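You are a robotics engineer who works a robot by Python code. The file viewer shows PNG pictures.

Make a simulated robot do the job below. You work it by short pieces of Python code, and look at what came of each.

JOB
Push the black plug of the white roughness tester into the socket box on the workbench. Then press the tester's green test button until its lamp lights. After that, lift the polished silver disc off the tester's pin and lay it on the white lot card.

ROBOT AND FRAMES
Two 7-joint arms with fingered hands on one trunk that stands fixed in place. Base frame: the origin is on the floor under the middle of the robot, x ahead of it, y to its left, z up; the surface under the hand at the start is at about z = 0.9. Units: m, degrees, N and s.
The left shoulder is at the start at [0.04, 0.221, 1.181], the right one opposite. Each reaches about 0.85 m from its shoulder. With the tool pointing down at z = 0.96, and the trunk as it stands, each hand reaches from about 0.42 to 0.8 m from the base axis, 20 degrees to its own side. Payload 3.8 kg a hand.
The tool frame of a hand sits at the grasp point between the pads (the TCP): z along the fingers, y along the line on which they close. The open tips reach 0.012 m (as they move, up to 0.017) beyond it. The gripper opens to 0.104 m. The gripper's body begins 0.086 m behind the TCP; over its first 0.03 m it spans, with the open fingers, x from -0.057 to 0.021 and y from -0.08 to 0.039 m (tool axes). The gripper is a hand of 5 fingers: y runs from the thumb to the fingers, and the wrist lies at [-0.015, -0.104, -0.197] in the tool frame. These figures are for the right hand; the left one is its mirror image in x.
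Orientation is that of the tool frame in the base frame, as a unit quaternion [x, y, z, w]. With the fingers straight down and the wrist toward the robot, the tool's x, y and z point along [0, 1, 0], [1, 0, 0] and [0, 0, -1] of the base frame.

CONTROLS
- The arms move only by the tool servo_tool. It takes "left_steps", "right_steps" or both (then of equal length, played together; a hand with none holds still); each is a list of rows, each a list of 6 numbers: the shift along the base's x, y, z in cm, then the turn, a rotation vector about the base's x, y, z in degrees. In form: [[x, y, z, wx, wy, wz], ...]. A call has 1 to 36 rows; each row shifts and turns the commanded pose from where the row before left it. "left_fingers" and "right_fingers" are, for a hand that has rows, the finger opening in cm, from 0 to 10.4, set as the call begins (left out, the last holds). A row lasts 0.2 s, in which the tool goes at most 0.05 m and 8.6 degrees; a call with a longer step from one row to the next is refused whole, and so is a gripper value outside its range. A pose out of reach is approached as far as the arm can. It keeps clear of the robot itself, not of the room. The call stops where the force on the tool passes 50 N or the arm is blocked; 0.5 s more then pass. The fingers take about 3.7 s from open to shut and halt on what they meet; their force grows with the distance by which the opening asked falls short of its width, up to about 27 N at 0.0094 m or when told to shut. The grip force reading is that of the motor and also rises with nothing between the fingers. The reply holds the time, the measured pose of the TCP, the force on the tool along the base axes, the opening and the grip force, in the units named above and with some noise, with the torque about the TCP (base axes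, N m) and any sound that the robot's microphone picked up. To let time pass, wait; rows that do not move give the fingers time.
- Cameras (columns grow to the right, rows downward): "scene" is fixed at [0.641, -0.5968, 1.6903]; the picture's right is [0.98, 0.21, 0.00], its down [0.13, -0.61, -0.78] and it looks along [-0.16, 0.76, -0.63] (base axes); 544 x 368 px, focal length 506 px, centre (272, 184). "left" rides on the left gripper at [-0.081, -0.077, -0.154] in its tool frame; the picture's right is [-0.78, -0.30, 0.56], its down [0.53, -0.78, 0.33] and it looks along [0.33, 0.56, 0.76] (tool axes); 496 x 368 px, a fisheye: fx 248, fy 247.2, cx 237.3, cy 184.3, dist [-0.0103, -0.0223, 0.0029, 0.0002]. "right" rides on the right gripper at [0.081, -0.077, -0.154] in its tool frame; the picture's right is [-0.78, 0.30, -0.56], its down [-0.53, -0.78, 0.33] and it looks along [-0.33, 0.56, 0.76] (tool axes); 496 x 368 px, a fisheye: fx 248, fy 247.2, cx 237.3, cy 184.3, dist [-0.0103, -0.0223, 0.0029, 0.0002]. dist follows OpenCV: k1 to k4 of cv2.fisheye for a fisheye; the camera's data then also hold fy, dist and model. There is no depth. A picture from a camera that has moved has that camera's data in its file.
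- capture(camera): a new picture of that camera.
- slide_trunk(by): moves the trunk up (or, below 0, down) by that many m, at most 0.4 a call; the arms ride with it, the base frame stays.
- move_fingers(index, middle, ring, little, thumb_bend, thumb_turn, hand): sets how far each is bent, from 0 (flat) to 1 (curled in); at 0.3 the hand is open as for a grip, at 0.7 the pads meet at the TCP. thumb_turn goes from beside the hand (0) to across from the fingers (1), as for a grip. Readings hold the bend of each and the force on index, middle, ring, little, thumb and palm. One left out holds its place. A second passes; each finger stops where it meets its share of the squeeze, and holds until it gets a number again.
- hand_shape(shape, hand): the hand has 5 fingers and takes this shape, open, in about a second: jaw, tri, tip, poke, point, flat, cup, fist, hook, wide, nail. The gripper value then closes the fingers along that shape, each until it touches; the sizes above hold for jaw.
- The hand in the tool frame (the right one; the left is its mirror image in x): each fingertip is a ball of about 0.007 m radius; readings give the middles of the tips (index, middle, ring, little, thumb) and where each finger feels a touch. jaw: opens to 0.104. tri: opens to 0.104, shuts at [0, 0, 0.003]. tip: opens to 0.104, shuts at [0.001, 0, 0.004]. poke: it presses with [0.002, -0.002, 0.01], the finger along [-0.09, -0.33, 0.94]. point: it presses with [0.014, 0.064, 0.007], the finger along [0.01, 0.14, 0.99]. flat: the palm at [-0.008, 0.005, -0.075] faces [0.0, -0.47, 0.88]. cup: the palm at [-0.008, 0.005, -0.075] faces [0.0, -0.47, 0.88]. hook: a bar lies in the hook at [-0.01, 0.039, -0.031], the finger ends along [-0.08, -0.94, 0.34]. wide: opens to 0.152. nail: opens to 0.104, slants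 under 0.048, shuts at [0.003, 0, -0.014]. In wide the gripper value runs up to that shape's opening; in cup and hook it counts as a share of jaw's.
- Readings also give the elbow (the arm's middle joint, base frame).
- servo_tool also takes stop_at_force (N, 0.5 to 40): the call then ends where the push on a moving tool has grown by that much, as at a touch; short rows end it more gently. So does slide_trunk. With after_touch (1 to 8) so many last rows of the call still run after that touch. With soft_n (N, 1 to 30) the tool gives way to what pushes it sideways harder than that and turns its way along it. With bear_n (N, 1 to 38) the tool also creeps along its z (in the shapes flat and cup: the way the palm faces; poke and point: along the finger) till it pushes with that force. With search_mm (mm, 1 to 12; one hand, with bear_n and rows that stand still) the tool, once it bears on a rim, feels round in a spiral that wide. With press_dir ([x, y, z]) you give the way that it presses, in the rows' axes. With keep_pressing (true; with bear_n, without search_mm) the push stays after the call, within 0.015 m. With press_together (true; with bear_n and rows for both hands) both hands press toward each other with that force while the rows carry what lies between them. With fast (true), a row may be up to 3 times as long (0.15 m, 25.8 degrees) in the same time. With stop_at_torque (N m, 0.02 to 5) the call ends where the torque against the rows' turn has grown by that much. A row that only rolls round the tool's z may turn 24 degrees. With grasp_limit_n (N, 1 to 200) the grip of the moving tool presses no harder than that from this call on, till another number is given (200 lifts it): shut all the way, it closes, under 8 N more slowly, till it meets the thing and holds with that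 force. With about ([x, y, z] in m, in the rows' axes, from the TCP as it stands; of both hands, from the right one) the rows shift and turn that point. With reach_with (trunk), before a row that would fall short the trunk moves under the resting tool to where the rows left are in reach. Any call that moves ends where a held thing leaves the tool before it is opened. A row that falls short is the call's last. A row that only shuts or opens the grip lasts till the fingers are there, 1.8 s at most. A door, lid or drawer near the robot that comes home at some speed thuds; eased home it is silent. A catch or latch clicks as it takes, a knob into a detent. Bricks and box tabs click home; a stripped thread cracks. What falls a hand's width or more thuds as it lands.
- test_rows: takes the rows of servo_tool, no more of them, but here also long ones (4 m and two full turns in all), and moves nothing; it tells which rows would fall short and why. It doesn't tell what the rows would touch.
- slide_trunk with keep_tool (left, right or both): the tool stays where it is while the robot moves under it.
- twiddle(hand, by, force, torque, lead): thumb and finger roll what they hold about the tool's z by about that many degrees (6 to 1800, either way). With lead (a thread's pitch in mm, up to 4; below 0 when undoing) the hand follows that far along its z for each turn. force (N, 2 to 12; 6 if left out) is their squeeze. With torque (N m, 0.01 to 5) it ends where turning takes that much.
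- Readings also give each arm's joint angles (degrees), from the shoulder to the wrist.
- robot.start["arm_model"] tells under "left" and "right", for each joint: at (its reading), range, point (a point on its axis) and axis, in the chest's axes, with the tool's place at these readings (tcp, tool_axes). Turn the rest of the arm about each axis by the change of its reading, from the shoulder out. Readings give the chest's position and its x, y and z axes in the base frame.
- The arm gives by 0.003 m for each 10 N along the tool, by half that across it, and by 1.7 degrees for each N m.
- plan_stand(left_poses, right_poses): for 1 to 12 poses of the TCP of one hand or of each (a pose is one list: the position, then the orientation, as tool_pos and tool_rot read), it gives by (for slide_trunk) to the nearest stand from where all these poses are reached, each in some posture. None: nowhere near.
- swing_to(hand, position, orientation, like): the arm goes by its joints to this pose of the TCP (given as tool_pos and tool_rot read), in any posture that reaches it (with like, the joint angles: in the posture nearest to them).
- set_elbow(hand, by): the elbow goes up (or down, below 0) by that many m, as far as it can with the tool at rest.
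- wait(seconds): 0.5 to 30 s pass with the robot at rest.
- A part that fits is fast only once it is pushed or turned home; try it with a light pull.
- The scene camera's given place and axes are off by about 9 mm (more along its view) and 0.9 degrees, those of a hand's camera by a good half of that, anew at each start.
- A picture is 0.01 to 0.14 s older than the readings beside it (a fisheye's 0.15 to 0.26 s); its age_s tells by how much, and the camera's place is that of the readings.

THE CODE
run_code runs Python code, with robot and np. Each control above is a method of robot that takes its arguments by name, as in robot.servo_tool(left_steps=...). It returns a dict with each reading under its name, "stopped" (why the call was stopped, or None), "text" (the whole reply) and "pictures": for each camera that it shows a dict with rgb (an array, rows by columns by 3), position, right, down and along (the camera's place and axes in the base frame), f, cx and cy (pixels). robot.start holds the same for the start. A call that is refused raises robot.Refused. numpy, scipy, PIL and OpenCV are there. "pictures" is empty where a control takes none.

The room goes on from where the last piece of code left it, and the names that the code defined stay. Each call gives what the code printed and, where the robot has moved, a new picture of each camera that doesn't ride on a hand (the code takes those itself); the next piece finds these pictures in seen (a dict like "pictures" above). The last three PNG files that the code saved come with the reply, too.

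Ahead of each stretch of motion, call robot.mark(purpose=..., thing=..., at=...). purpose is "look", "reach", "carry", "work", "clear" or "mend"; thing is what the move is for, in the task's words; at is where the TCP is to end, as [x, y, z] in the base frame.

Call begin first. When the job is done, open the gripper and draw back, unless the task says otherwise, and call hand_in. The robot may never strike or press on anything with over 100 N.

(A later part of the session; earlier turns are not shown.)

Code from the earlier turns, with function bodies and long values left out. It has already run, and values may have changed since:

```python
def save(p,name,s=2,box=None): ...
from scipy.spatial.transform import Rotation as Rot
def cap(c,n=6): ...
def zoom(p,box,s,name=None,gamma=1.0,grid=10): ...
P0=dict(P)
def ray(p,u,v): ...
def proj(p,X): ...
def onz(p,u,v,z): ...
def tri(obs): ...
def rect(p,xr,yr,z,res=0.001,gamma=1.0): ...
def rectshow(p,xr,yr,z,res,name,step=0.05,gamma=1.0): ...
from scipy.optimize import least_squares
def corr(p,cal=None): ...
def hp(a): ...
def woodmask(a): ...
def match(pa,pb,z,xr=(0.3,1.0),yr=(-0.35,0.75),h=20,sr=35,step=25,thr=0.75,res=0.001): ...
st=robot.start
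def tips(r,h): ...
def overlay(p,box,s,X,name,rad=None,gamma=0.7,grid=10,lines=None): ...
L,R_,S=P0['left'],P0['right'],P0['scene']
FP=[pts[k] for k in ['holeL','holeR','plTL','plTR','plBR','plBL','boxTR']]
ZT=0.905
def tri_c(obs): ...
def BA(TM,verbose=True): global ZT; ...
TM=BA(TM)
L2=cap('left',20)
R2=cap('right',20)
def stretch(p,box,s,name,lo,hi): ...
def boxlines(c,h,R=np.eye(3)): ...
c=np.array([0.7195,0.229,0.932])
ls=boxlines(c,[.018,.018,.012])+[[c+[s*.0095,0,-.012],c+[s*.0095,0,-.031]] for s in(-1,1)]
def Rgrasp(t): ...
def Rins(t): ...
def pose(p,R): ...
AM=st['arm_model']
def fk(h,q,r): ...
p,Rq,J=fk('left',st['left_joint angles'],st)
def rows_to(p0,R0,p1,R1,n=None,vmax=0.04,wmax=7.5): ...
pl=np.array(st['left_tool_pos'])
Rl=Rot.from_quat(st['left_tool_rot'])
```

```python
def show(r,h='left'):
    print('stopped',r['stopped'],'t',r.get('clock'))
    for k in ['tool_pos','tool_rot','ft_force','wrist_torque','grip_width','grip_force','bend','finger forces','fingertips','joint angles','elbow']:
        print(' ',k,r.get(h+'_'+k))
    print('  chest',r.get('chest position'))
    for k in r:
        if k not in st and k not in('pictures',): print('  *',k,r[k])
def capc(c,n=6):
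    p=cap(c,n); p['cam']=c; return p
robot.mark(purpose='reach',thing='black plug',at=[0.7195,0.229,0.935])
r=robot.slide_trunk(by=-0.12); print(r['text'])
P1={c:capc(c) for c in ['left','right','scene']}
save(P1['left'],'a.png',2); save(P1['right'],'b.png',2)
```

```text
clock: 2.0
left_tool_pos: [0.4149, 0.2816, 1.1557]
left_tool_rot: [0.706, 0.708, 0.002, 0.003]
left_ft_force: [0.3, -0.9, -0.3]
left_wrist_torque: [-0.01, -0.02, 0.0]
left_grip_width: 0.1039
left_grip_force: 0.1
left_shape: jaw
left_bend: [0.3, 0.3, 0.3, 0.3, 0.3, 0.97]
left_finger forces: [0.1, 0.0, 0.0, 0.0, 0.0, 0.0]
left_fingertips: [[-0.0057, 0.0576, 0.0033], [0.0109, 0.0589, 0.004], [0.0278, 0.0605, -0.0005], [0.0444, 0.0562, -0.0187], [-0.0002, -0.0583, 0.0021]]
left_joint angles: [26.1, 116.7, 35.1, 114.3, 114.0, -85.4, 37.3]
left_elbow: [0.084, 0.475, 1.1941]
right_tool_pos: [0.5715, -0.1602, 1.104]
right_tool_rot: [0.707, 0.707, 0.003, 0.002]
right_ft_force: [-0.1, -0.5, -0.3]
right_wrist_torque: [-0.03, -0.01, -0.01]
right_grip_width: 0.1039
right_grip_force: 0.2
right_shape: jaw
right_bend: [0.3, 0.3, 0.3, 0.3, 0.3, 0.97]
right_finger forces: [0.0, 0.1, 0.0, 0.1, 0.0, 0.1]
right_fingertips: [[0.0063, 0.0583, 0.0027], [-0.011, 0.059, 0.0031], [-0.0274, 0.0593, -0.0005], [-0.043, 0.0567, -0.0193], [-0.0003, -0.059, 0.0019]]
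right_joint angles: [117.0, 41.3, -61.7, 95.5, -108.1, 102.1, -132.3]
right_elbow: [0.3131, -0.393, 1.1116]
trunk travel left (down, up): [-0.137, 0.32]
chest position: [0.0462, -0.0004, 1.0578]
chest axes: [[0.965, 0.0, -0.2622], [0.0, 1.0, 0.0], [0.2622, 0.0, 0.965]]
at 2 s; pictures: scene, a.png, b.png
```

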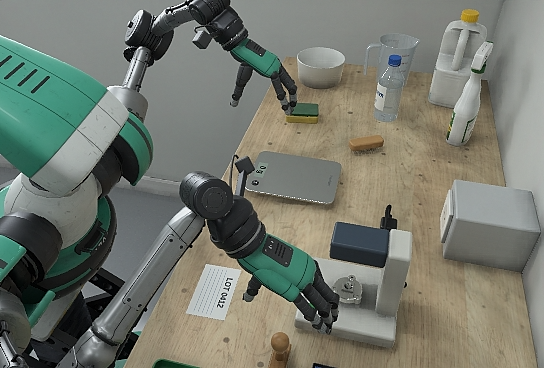

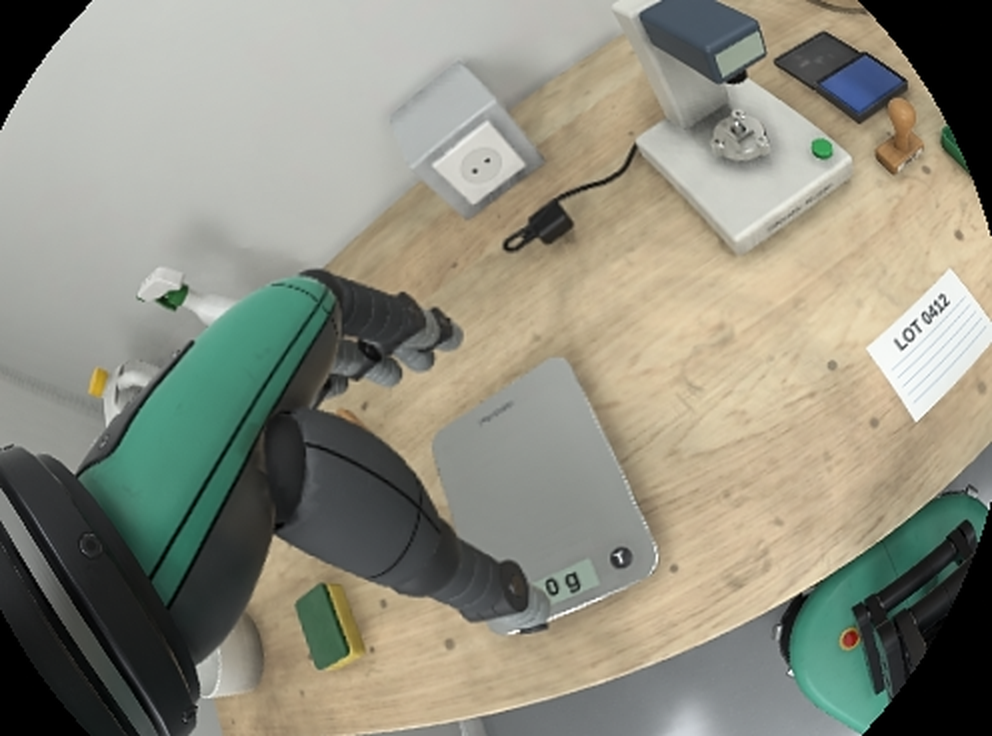

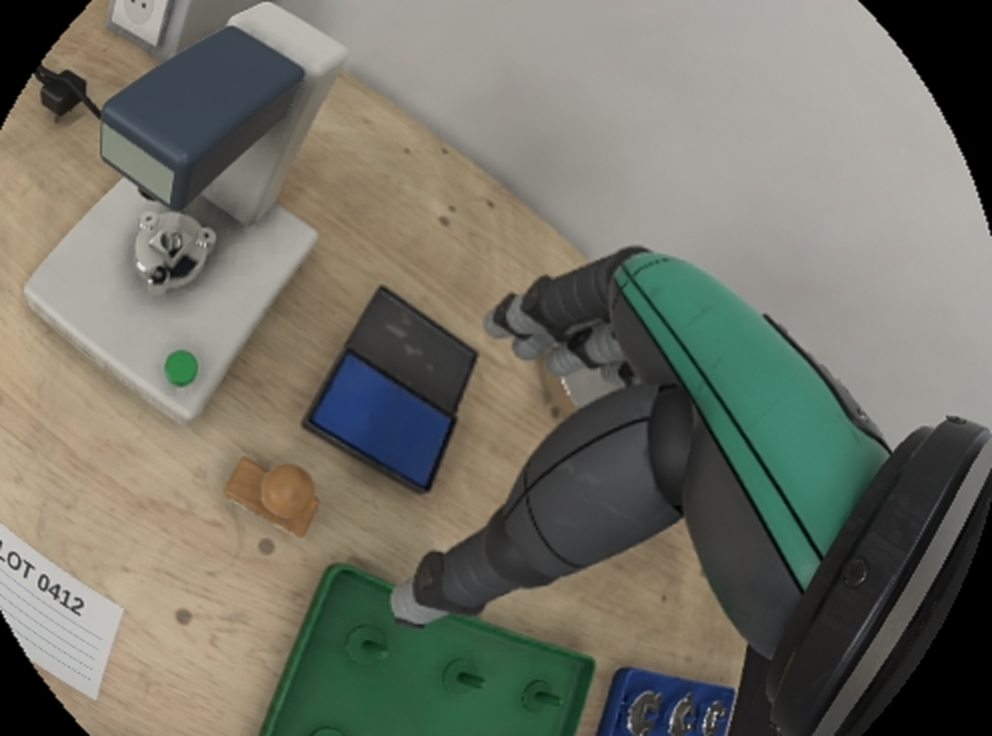

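```python
r1=r
def addpic(p,refs,n=40,**kw):
    global TM
    for q in refs:
        m=match(p,q,ZT,sr=8,**kw)
        if len(m)>n: m=[m[i] for i in np.linspace(0,len(m)-1,n).astype(int)]
        TM+=m; print(p['cam'],q['cam'],len(m))
addpic(P1['left'],[P1['scene'],P0['left'],P1['right']]); addpic(P1['right'],[P1['scene'],P0['right']])
TM=BA(TM)
zoom(P1['left'],(205,45,305,135),10,'a.png',0.7)
zoom(P1['right'],(5,0,95,75),10,'b.png',0.7)
overlay(corr(P1['scene']),(220,80,345,345),4,list(tips(r,'left'))+list(tips(r,'right')),'c.png',0.007)
def ik(h,p,Rg,r,q0,elb=None):
    rg=np.array(AM[h]['range'])
    def f(q):
        pp,RR,J=fk(h,q,r)
        e=[(pp-p)*100,(RR*Rg.inv()).as_rotvec()*20,(q-q0)*0.0005]
        if elb is not None: e.append([(J[3][2]-elb)*5])
        return np.concatenate(e)
    s=least_squares(f,np.clip(q0,rg[:,0]+.1,rg[:,1]-.1),bounds=(rg[:,0],rg[:,1]),max_nfev=60)
    return s.x,np.linalg.norm(s.fun[:6]),fk(h,s.x,r)[2]
rng=np.random.default_rng(0)
def sols(h,p,Rg,r,elb,n=25):
    rg=np.array(AM[h]['range']); out=[]
    for i in range(n):
        q,e,J=ik(h,np.array(p),Rg,r,rng.uniform(rg[:,0],rg[:,1]),elb)
        q,e,J=ik(h,np.array(p),Rg,r,q,elb)
        if e<0.05 and abs(J[3][2]-elb)<0.02 and not any(np.abs(q-o[0]).max()<15 for o in out): out.append((q,J[3]))
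    return out
for nm,p,Rg in [('g',[0.7195,0.229,0.935],Rgrasp(15)),('i',[0.80,0.256,0.967],Rins(15))]:
    for q,e in sols('left',p,Rg,r,1.06): print(nm,np.round(q),e)
pl=np.array(r['left_tool_pos']); Rl=Rot.from_quat(r['left_tool_rot']); t=15
W=[(pl,Rl),([0.7195,0.229,1.0],Rgrasp(t)),([0.7195,0.229,0.935],Rgrasp(t)),([0.7195,0.235,1.0],Rgrasp(t)),([0.76,0.256,0.975],Rins(t)),([0.80,0.256,0.967],Rins(t)),([0.825,0.256,0.967],Rins(t))]
rows=sum([rows_to(*W[i],*W[i+1],n=1) for i in range(len(W)-1)],[])
rr=robot.test_rows(left_steps=rows); print(rr)
```

```text
left scene 40
left left 40
left right 16
right scene 8
right right 36
scene [ 0.0104  0.0001 -0.0083 -0.0057 -0.0177 -0.0322] sd [0.0019 0.0014 0.0022 0.001  0.002  0.0016]
left [ 0.001  -0.0025  0.0061 -0.0093 -0.0058  0.0027] sd [0.0007 0.0008 0.0011 0.0018 0.0014 0.0018]
right [-0.      0.0024  0.0102 -0.0053  0.0028 -0.0102] sd [0.001  0.0007 0.0014 0.0024 0.0018 0.002 ]
ZT 0.9060306746869838 0.0016941790505675587
med [0.17, 0.16, 0.18, 0.13, 0.12, 0.24, 0.1, 0.24]
[[0.1, 1.6], [0.2, 0.7], [-1.1, 1.0], [-0.9, 2.4], [1.0, -0.6], [1.0, -0.3], [0.5, 0.2], [1.6, 0.3], [1.2, 2.0], [0.8, 0.4], [0.1, 1.0]]
g [ 107.   34.  -78.   72. -125.   80. -149.] [0.3416 0.3619 1.06  ]
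g [107.  34. -78.  72.  55. -80.  31.] [0.3415 0.362  1.06  ]
i [ 109.   32. -104.   75. -163.   79.   -1.] [0.3482 0.349  1.06  ]
{'stopped': None, 'text': 'left hand would fall short: row 1, 4, 5, 6 (row 1: joint 2 at its end (1 is at the shoulder); short by 0.008 m and 0.0 degrees; another posture of the arm reaches the last pose; with reach_with the robot looks for a place from which the rows are in reach)\nleft fingertips at the last pose, as now bent (base frame): [[0.831, 0.315, 0.971], [0.828, 0.316, 0.954], [0.819, 0.317, 0.938], [0.797, 0.314, 0.929], [0.828, 0.198, 0.965]]', 'left hand would fall short': 'row 1, 4, 5, 6 (row 1: joint 2 at its end (1 is at the shoulder); short by 0.008 m and 0.0 degrees; another posture of the arm reaches the last pose; with reach_with the robot looks for a place from which the rows are in reach)', 'left fingertips at the last pose, as now bent (base frame)': [[0.831, 0.315, 0.971], [0.828, 0.316, 0.954], [0.819, 0.317, 0.938], [0.797, 0.314, 0.929], [0.828, 0.198, 0.965]], 'pictures': {}}
at 2 s; pictures: scene, a.png, b.png, c.png
```

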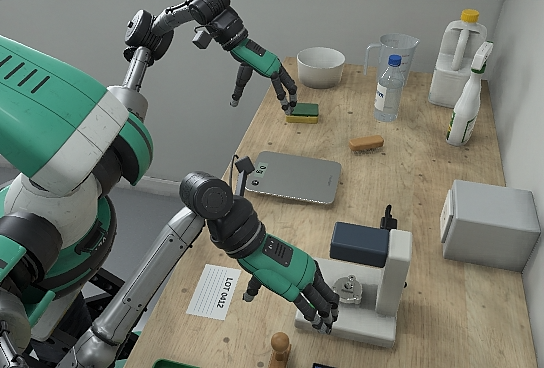

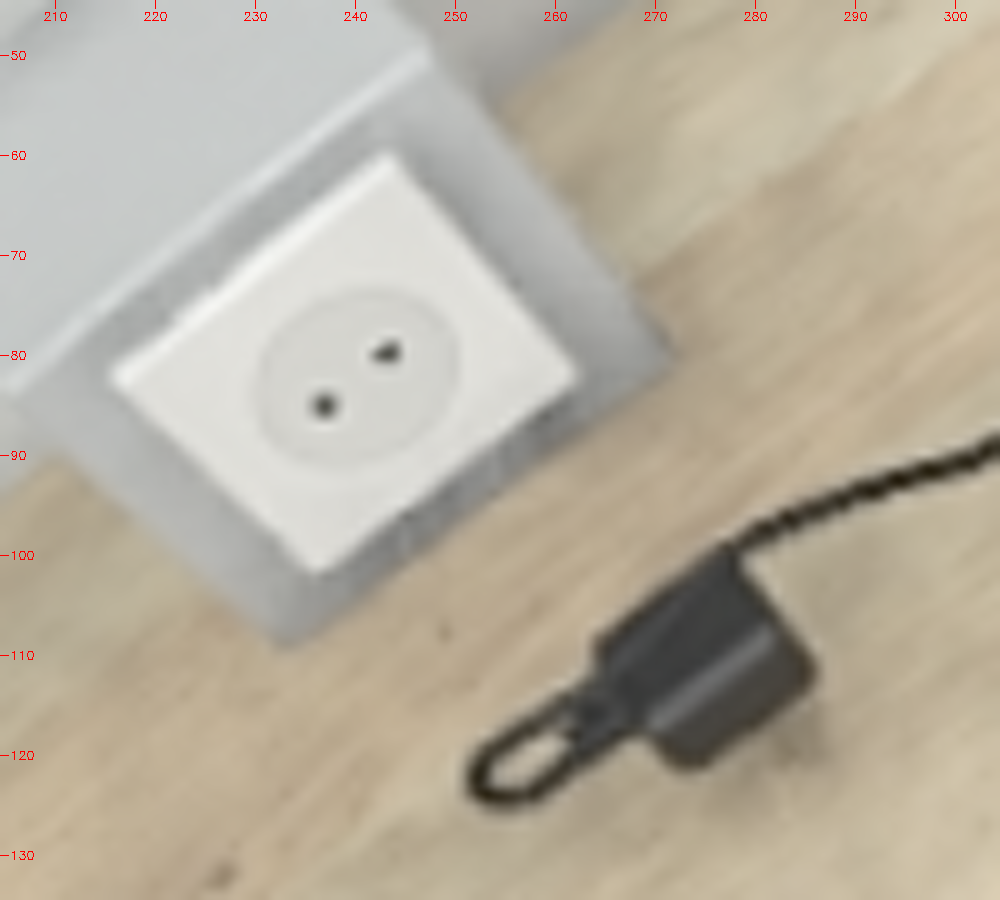

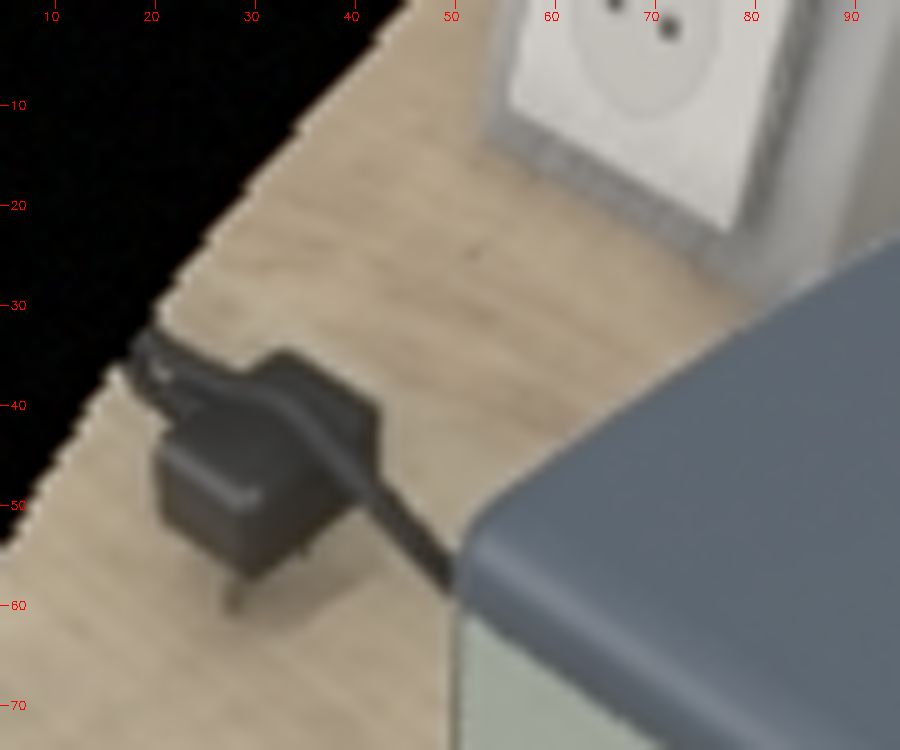

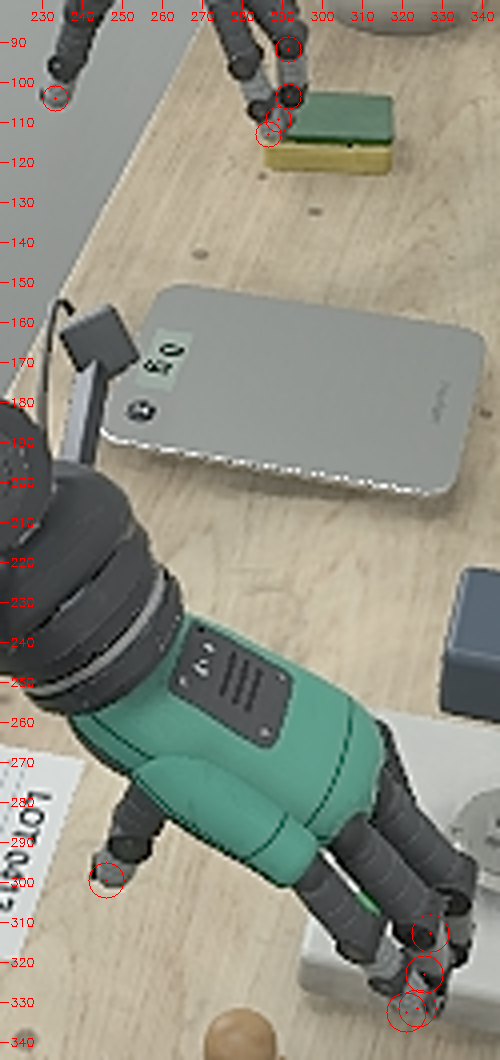

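```python
rg0=AM['left']['range']
AM['left']['range']=[[-66,170],[-23,147],[-147,147],[2,144],[-250,250],[-115,115],[-250,250]]
for t in (0,15,25):
  for nm,p,Rg,q0 in [('g',[0.7195,0.229,0.935],Rgrasp(t),[107,34,-78,72,55,-80,31]),('pre',[0.77,0.256,0.97],Rins(t),[109,32,-104,75,17,-79,179]),('i',[0.82,0.256,0.97],Rins(t),[109,32,-104,75,17,-79,179])]:
    q=np.array(q0,float)
    for ez in (0.99,1.03,1.06,1.10,1.14,1.17):
        q,e,J=ik('left',np.array(p),Rg,r1,q,ez); q,e,J=ik('left',np.array(p),Rg,r1,q,ez)
        print(t,nm,np.round(q),J[3],round(e,3))
AM['left']['range']=rg0
```

```text
0 g [ 88.  31. -44.  72.  45. -84.  24.] [0.3394 0.3544 0.99  ] 0.0
0 g [ 98.  37. -63.  72.  59. -77.  29.] [0.332  0.3775 1.03  ] 0.0
0 g [107.  40. -78.  72.  67. -71.  32.] [0.3269 0.3858 1.06  ] 0.0
0 g [119.  40. -97.  72.  79. -63.  35.] [0.3204 0.3873 1.1   ] 0.0
0 g [ 130.   38. -116.   72.   91.  -55.   36.] [0.3144 0.378  1.14  ] 0.0
0 g [ 138.   33. -131.   72.  102.  -48.   35.] [0.3103 0.3628 1.17  ] 0.0
0 pre [ 91.  37. -86.  84. -11. -84. 185.] [0.3298 0.3712 0.99  ] 0.0
0 pre [ 103.   36. -101.   84.   -2.  -85.  193.] [0.3371 0.3691 1.03  ] 0.0
0 pre [ 111.   34. -113.   84.    5.  -85.  199.] [0.3417 0.3615 1.06  ] 0.0
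0 pre [ 120.   29. -128.   84.   15.  -83.  208.] [0.3466 0.3421 1.1   ] 0.0
0 pre [ 129.   21. -144.   84.   27.  -80.  218.] [0.3493 0.3074 1.14  ] 0.0
0 pre [ 131.   18. -147.   84.   29.  -79.  220.] [0.3494 0.2979 1.1479] 0.006
0 i [ 92.  28. -85.  67. -11. -76. 185.] [0.3498 0.3325 0.99  ] 0.0
0 i [ 103.   28. -103.   67.    0.  -77.  194.] [0.3563 0.3301 1.03  ] 0.0
0 i [ 110.   25. -116.   67.    9.  -76.  201.] [0.3603 0.3205 1.06  ] 0.0
0 i [ 120.   19. -135.   67.   23.  -73.  210.] [0.3638 0.2943 1.1   ] 0.0
0 i [ 125.   13. -147.   67.   32.  -70.  217.] [0.3643 0.2705 1.121 ] 0.006
0 i [ 125.   13. -147.   67.   32.  -70.  217.] [0.3643 0.2706 1.1211] 0.015
15 g [ 89.  26. -46.  72.  32. -90.  20.] [0.3506 0.3304 0.99  ] 0.0
15 g [ 99.  32. -65.  72.  46. -84.  27.] [0.3457 0.3535 1.03  ] 0.0
15 g [107.  34. -78.  72.  55. -80.  31.] [0.3415 0.362  1.06  ] 0.0
15 g [118.  35. -96.  72.  66. -72.  36.] [0.3354 0.3637 1.1   ] 0.0
15 g [ 129.   32. -114.   72.   78.  -64.   38.] [0.3288 0.3547 1.14  ] 0.0
15 g [ 136.   28. -128.   72.   88.  -58.   39.] [0.3233 0.3396 1.17  ] 0.0
15 pre [ 90.  36. -76.  85.  -0. -86. 166.] [0.3302 0.3706 0.99  ] 0.0
15 pre [101.  37. -91.  85.   9. -85. 174.] [0.3341 0.3743 1.03  ] 0.0
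15 pre [ 109.   37. -103.   85.   15.  -84.  180.] [0.3361 0.3713 1.06  ] 0.0
15 pre [ 120.   33. -118.   85.   24.  -81.  187.] [0.3378 0.3594 1.1   ] 0.0
15 pre [ 129.   28. -133.   85.   34.  -77.  195.] [0.3379 0.3365 1.14  ] 0.0
15 pre [ 136.   21. -144.   85.   42.  -72.  202.] [0.3365 0.3084 1.17  ] 0.0
15 i [ 91.  28. -74.  68.  -2. -77. 164.] [0.3502 0.3314 0.99  ] 0.0
15 i [102.  29. -91.  68.  10. -77. 172.] [0.3538 0.3361 1.03  ] 0.0
15 i [ 109.   28. -104.   68.   18.  -75.  178.] [0.3556 0.3325 1.06  ] 0.0
15 i [ 119.   24. -122.   68.   30.  -72.  187.] [0.3567 0.3172 1.1   ] 0.0
15 i [ 129.   16. -142.   68.   43.  -65.  196.] [0.3556 0.2849 1.14  ] 0.0
15 i [ 131.   13. -147.   68.   47.  -63.  198.] [0.3548 0.2726 1.1497] 0.005
25 g [ 89.  23. -49.  71.  24. -93.  17.] [0.3562 0.3157 0.99  ] 0.0
25 g [ 99.  29. -67.  71.  38. -88.  25.] [0.3533 0.3374 1.03  ] 0.0
25 g [107.  31. -80.  71.  47. -84.  30.] [0.3501 0.3452 1.06  ] 0.0
25 g [117.  31. -97.  71.  59. -78.  35.] [0.3447 0.3461 1.1   ] 0.0
25 g [ 128.   28. -115.   71.   71.  -70.   39.] [0.3381 0.3361 1.14  ] 0.0
25 g [ 135.   24. -128.   71.   81.  -63.   41.] [0.3321 0.32   1.17  ] 0.0
25 pre [ 90.  34. -69.  83.   6. -89. 153.] [0.3357 0.3612 0.99  ] 0.0
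25 pre [101.  36. -85.  83.  16. -87. 161.] [0.3374 0.3687 1.03  ] 0.0
25 pre [109.  36. -96.  83.  23. -85. 167.] [0.3378 0.3685 1.06  ] 0.0
25 pre [ 119.   34. -112.   83.   32.  -81.  174.] [0.3373 0.3603 1.1   ] 0.0
25 pre [ 129.   29. -127.   83.   42.  -76.  181.] [0.3354 0.3418 1.14  ] 0.0
25 pre [ 136.   23. -139.   83.   50.  -71.  186.] [0.3327 0.3186 1.17  ] 0.0
25 i [ 91.  25. -65.  65.   2. -80. 149.] [0.3553 0.3183 0.99  ] 0.0
25 i [101.  27. -84.  65.  15. -79. 158.] [0.3571 0.3282 1.03  ] 0.0
25 i [109.  27. -97.  65.  25. -77. 164.] [0.3575 0.3279 1.06  ] 0.0
25 i [ 119.   24. -116.   65.   37.  -72.  171.] [0.3567 0.3173 1.1   ] 0.0
25 i [ 128.   18. -135.   65.   51.  -65.  179.] [0.354  0.2913 1.14  ] 0.0
25 i [ 133.   12. -147.   65.   60.  -60.  183.] [0.3513 0.2678 1.1604] 0.002
at 2 s; pictures: none, as the robot has not moved
```

```python
T=20
ppre=np.array([0.715,0.229,1.015])
q1,e,J=ik('left',ppre,Rgrasp(T),r1,np.array([105,34,-75,72,50,-80,30.]),1.08); print(q1,e,J[3])
q0=np.array(r1['left_joint angles'])
for s in np.linspace(0,1,11):
    p,Rq,J=fk('left',q0+(q1-q0)*s,r1); print(round(s,1),p,'cam',p+Rq.apply([-.088,-.089,-.171]),'elb',J[3],'z',Rq.apply([0,0,1]))
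ls=boxlines([0.66,0.0205,1.069],[.052,.034,.021])+boxlines([0.7285,0.0205,1.013],[.017,.034,.078])+boxlines([0.663,0.02,0.92],[.092,.079,.016])
overlay(corr(P1['left']),(295,0,435,135),7,[],'a.png',lines=ls)
overlay(corr(P1['right']),(5,0,180,215),5,[],'b.png',lines=ls)
overlay(corr(P1['scene']),(285,210,425,355),7,[],'c.png',lines=ls)
```

```text
[109.8338  28.6656 -68.8915  66.5476  48.599  -90.3819  23.123 ] 2.927894888834697e-05 [0.3522 0.3366 1.0801]
0.0 [0.4155 0.2819 1.157 ] cam [0.3252 0.194  1.3274] elb [0.0807 0.4739 1.196 ] z [ 0.008  -0.0013 -1.    ]
0.1 [0.4359 0.3505 1.1567] cam [0.3454 0.2733 1.3321] elb [0.0764 0.4948 1.1523] z [ 0.0728 -0.1201 -0.9901]
0.2 [0.4573 0.4056 1.1355] cam [0.3691 0.3405 1.3168] elb [0.0852 0.5079 1.1082] z [ 0.1091 -0.2209 -0.9692]
0.3 [0.4846 0.4397 1.0995] cam [0.4009 0.3868 1.2869] elb [0.1064 0.5127 1.0679] z [ 0.1131 -0.3004 -0.9471]
0.4 [0.5189 0.4493 1.0576] cam [0.4417 0.4061 1.2502] elb [0.1381 0.509  1.035 ] z [ 0.0866 -0.3516 -0.9321]
0.5 [0.5582 0.4352 1.0184] cam [0.4884 0.3964 1.2146] elb [0.1774 0.4969 1.0127] z [ 0.0369 -0.3649 -0.9303]
0.6 [0.5985 0.4024 0.9883] cam [0.535  0.3596 1.1859] elb [0.2205 0.4769 1.0028] z [-0.0224 -0.3296 -0.9439]
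0.7 [0.6358 0.3583 0.9712] cam [0.5751 0.3017 1.1661] elb [0.2632 0.4498 1.0059] z [-0.0724 -0.2376 -0.9687]
0.8 [0.668  0.3109 0.9689] cam [0.6039 0.2309 1.1544] elb [0.3016 0.4166 1.0213] z [-0.0932 -0.0876 -0.9918]
0.9 [0.6943 0.2666 0.9829] cam [0.6202 0.1567 1.1482] elb [0.3321 0.3784 1.047 ] z [-0.0698  0.112  -0.9913]
1.0 [0.715 0.229 1.015] cam [0.626  0.0878 1.1456] elb [0.3522 0.3366 1.0801] z [ 0.      0.342  -0.9397]
at 2 s; pictures: a.png, b.png, c.png
```

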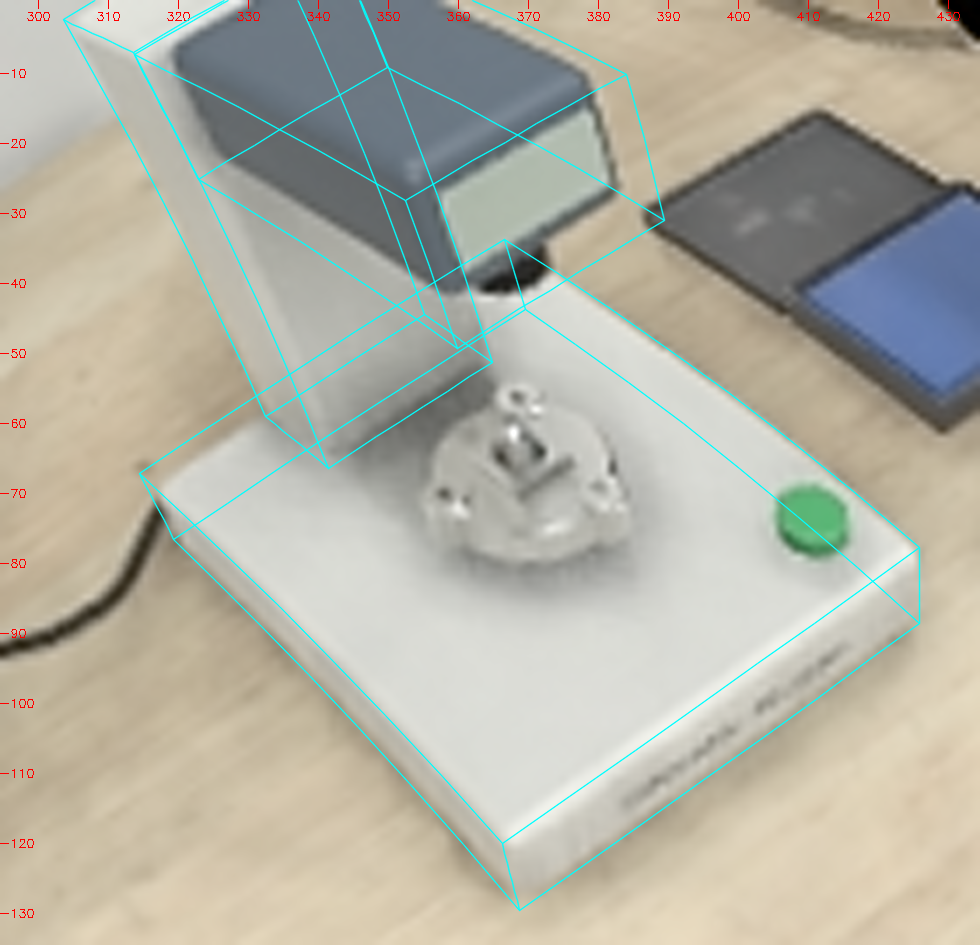

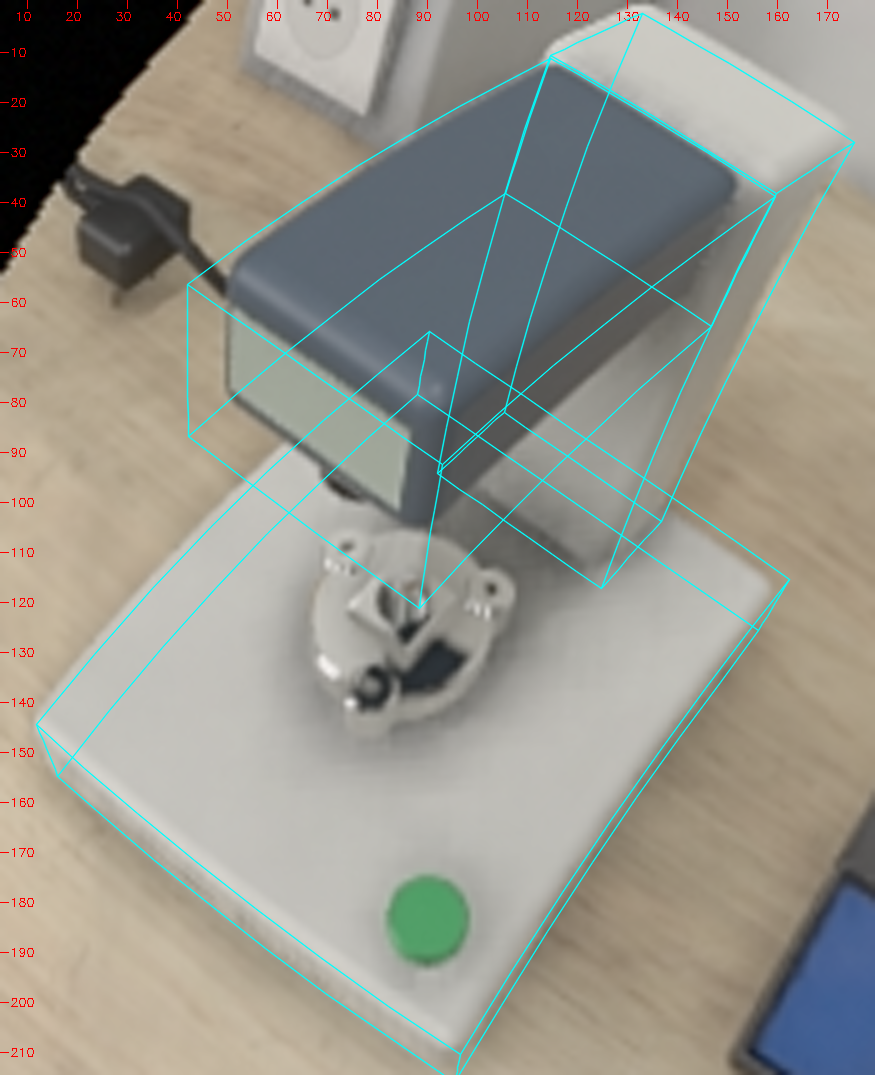

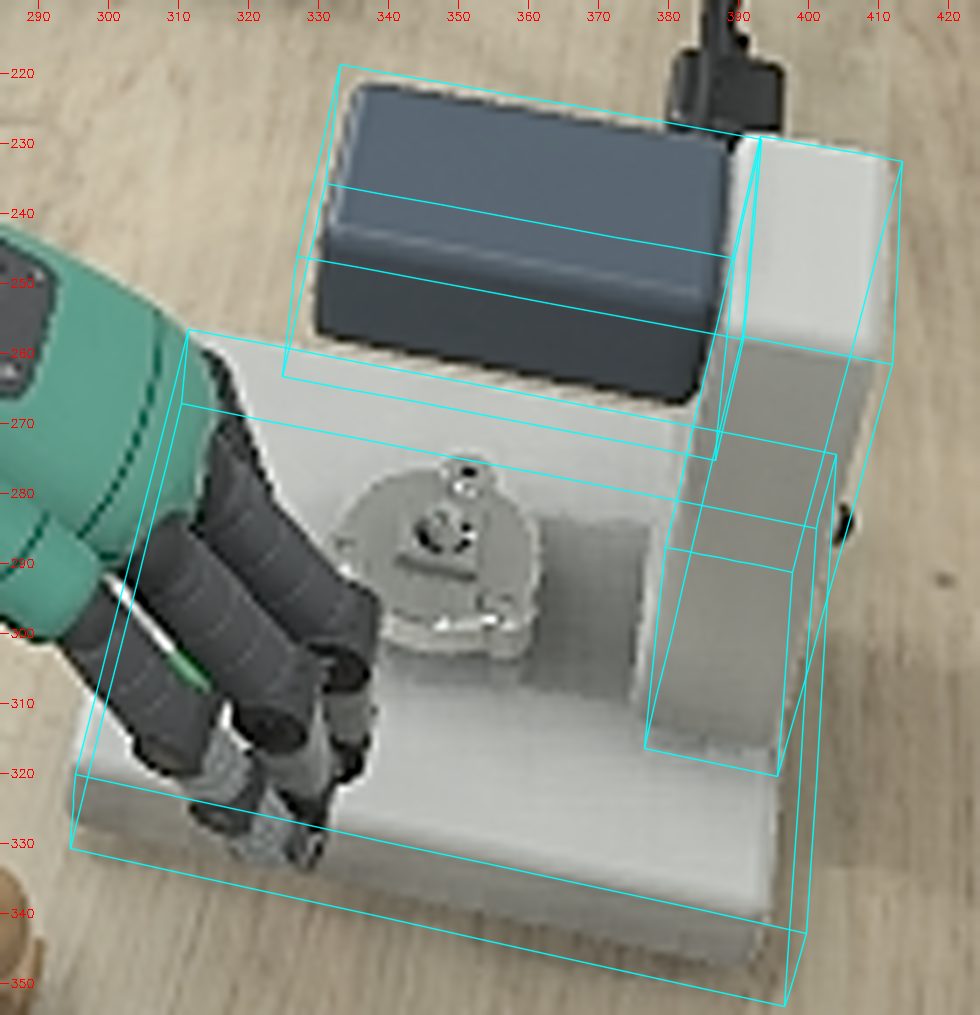

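```python
def capc(c,n=8):
    ps=[robot.capture(camera=c)['pictures'][c] for i in range(n)]
    p=dict(ps[-1]); p['rgb']=np.mean([np.asarray(x['rgb']).astype(float) for x in ps[1:]],0)
    for k in ['position','right','down','along']: p[k]=np.mean([x[k] for x in ps],0)
    p['sd']=np.std([x['position'] for x in ps],0); p['cam']=c
    return p
ppre=np.array([0.69,0.229,1.05])
q1,e,J=ik('left',ppre,Rgrasp(T),r1,np.array([105,34,-75,72,50,-80,30.]),1.09); print(q1,e,J[3])
print(min(fk('left',q0+(q1-q0)*s,r1)[0][2] for s in np.linspace(0,1,21)))
robot.mark(purpose='reach',thing='black plug',at=[0.7195,0.229,0.937])
r=robot.swing_to(hand='left',position=ppre.tolist(),orientation=Rgrasp(T).as_quat().tolist(),like=q1.tolist()); show(r)
r=robot.hand_shape(shape='tri',hand='left'); show(r)
r2=r
P2={c:capc(c) for c in ['left','right','scene']}
print(P2['left']['sd'])
save(P2['left'],'a.png',2.5)
```

```text
[111.7961  30.4238 -66.0968  71.2359  49.3426 -96.0799  23.089 ] 2.709439141395378e-05 [0.3469 0.3453 1.0901]
0.997592413418787
stopped None t 5.2
  tool_pos [0.6905, 0.2282, 1.0493]
  tool_rot [0.697, 0.696, 0.122, -0.123]
  ft_force [0.5, 0.9, 0.0]
  wrist_torque [-0.03, 0.03, 0.01]
  grip_width 0.1039
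  grip_force 0.1
  bend [0.3, 0.3, 0.3, 0.3, 0.3, 0.97]
  finger forces [0.0, 0.0, 0.1, 0.1, 0.1, 0.0]
  fingertips [[-0.0057, 0.0576, 0.0033], [0.0109, 0.0589, 0.004], [0.0278, 0.0605, -0.0005], [0.0444, 0.0562, -0.0187], [-0.0002, -0.0583, 0.0021]]
  joint angles [111.7, 30.1, -65.4, 71.0, 49.0, -96.6, 22.7]
  elbow [0.3485, 0.3471, 1.0892]
  chest [0.0474, -0.0002, 1.0567]
stopped None t 6.1
  tool_pos [0.6903, 0.2284, 1.0491]
  tool_rot [0.696, 0.697, 0.12, -0.123]
  ft_force [0.0, 0.2, 0.7]
  wrist_torque [-0.01, 0.04, 0.0]
  grip_width 0.1022
  grip_force 0.0
  bend [0.31, 0.3, 0.93, 0.92, 0.3, 0.97]
  finger forces [0.0, 0.0, 0.0, 0.0, 0.0, 0.1]
  fingertips [[-0.0077, 0.0587, 0.003], [0.0081, 0.0587, 0.0038], [0.0244, -0.0079, -0.0509], [0.0361, -0.009, -0.0546], [-0.0002, -0.0583, 0.0021]]
  joint angles [111.6, 30.3, -65.2, 71.2, 49.0, -96.6, 22.8]
  elbow [0.3485, 0.3471, 1.0892]
  chest [0.0474, -0.0, 1.0567]
[0. 0. 0.]
at 6 s; pictures: scene, a.png
```

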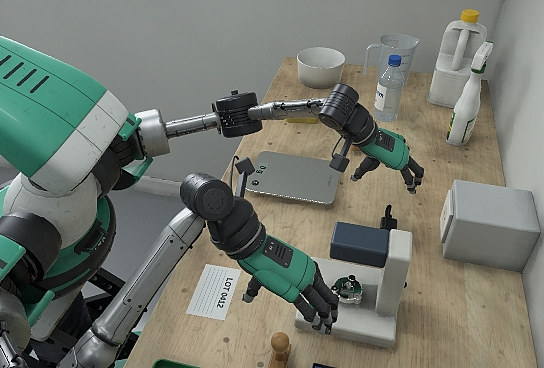

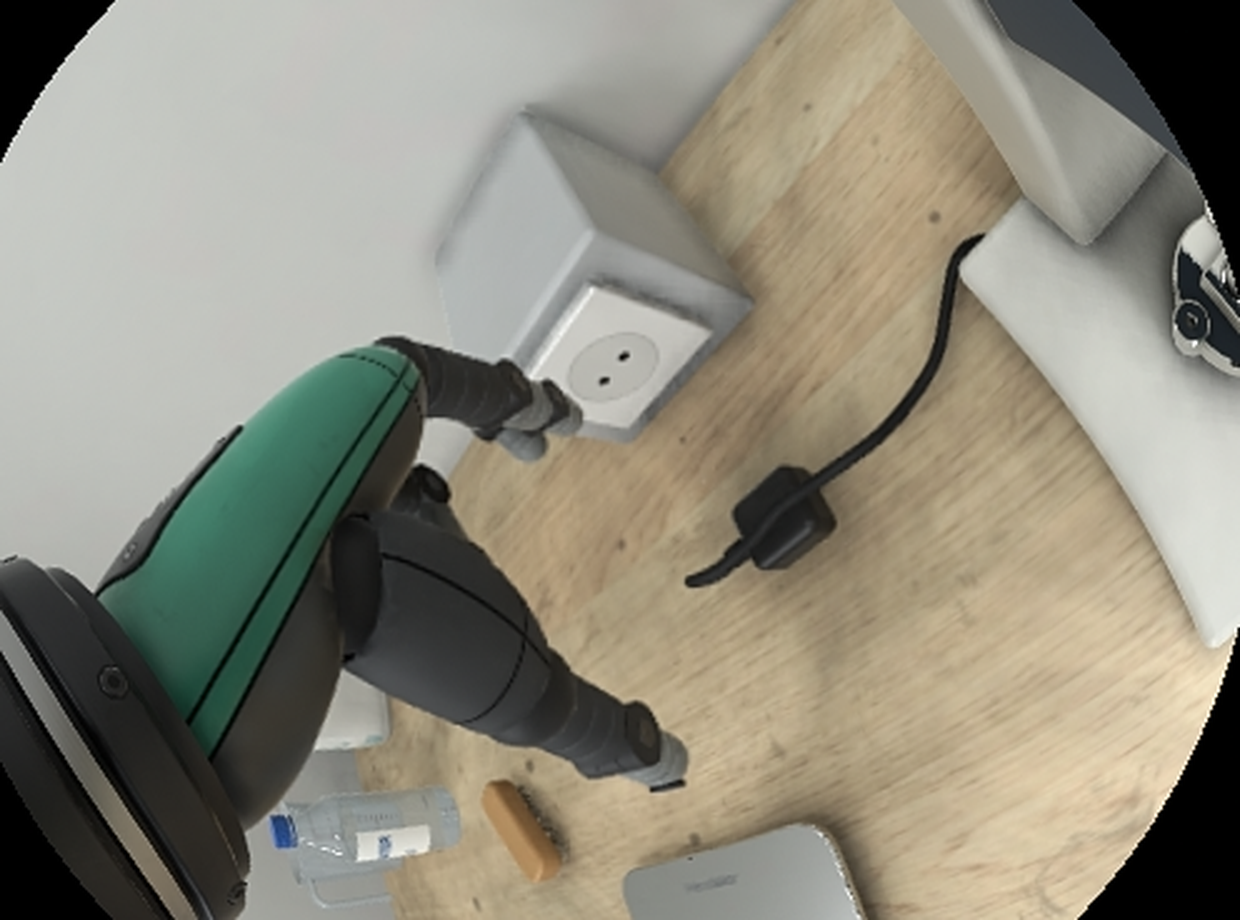

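```python
import inspect
def camtool(p,r,h):
    Rt=Rot.from_quat(r[h+'_tool_rot']); M=np.stack([p['right'],p['down'],p['along']],1)
    return Rt.inv().apply(p['position']-np.array(r[h+'_tool_pos'])), (Rt.inv()*Rot.from_matrix(M))
for h in ['left','right']:
  for PP,rr in [(P0,st),(P1,r1),(P2,r2)]:
    a,b=camtool(PP[h],rr,h); print(h,a,np.degrees(b.as_rotvec()),PP[h]['position'],rr[h+'_tool_pos'])
def blob(p,u,v,w=3):
    g=np.asarray(p['rgb']).mean(2)
    for it in range(3):
        i,j=int(round(v)),int(round(u)); a=g[max(i-w,0):i+w+1,j-w:j+w+1]
        b=np.clip(np.percentile(a,70)-a-8,0,None); yy,xx=np.mgrid[max(i-w,0):i+w+1,j-w:j+w+1]
        u,v=(b*xx).sum()/b.sum(),(b*yy).sum()/b.sum()
    return (p,u,v)
HL=[blob(P0['left'],261.3,110.2),blob(P0['right'],59,42.6,2),(S,443.8,212),blob(P1['left'],237,85),blob(P2['left'],241.3,151.8,4)]
HR=[blob(P0['left'],267,106),blob(P0['right'],63.9,45.8,2),(S,443.9,218.2),blob(P1['left'],243.2,79.8),blob(P1['right'],71.4,2.3,2),blob(P2['left'],249.3,142,4)]
FP[0]=HL;FP[1]=HR
addpic(P2['left'],[P2['scene'],P1['left'],P0['right']],step=15)
print([o[1:] for o in HL+HR])
zoom(P2['left'],(205,100,345,240),7,'a.png',0.7)
overlay(corr(P2['scene']),(320,130,440,215),8,tips(r2,'left'),'b.png',0.007)
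```

```text
left [-0.0816 -0.0769 -0.1539] [ -38.5893  -38.4388 -143.5965] [0.3393 0.201  1.4278] [0.4164, 0.2824, 1.2739]
left [-0.081  -0.0759 -0.1535] [ -38.4827  -38.4644 -143.5778] [0.3381 0.2006 1.3088] [0.4149, 0.2816, 1.1557]
left [-0.0805 -0.079  -0.1526] [ -38.6504  -38.6459 -143.4556] [0.612  0.1008 1.1657] [0.6903, 0.2284, 1.0491]
right [ 0.08   -0.0793 -0.1525] [-38.6492  38.4065 143.7125] [ 0.4952 -0.0792  1.3745] [0.5746, -0.1591, 1.222]
right [ 0.0805 -0.0765 -0.1544] [-38.6159  38.405  143.8087] [ 0.4939 -0.0799  1.258 ] [0.5715, -0.1602, 1.104]
right [ 0.0797 -0.077  -0.1529] [-38.5192  38.4446 143.5014] [ 0.4965 -0.0796  1.2549] [0.5737, -0.1595, 1.1022]
left scene 40
left left 40
left right 40
[(np.float64(261.4143458769189), np.float64(110.27170221437304)), (np.float64(59.124557712537054), np.float64(42.801855216601325)), (443.8, 212), (np.float64(237.00074417220142), np.float64(85.07785901657644)), (np.float64(241.18860871098573), np.float64(151.90710633045322)), (np.float64(267.0753625997351), np.float64(106.03814969150758)), (np.float64(63.85077930027782), np.float64(45.994161133870136)), (443.9, 218.2), (np.float64(243.2603385833403), np.float64(79.88688621241472)), (np.float64(71.44159237626806), np.float64(2.251921303412235)), (np.float64(249.06342881112175), np.float64(142.11891778523488))]
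at 6 s; pictures: a.png, b.png
```

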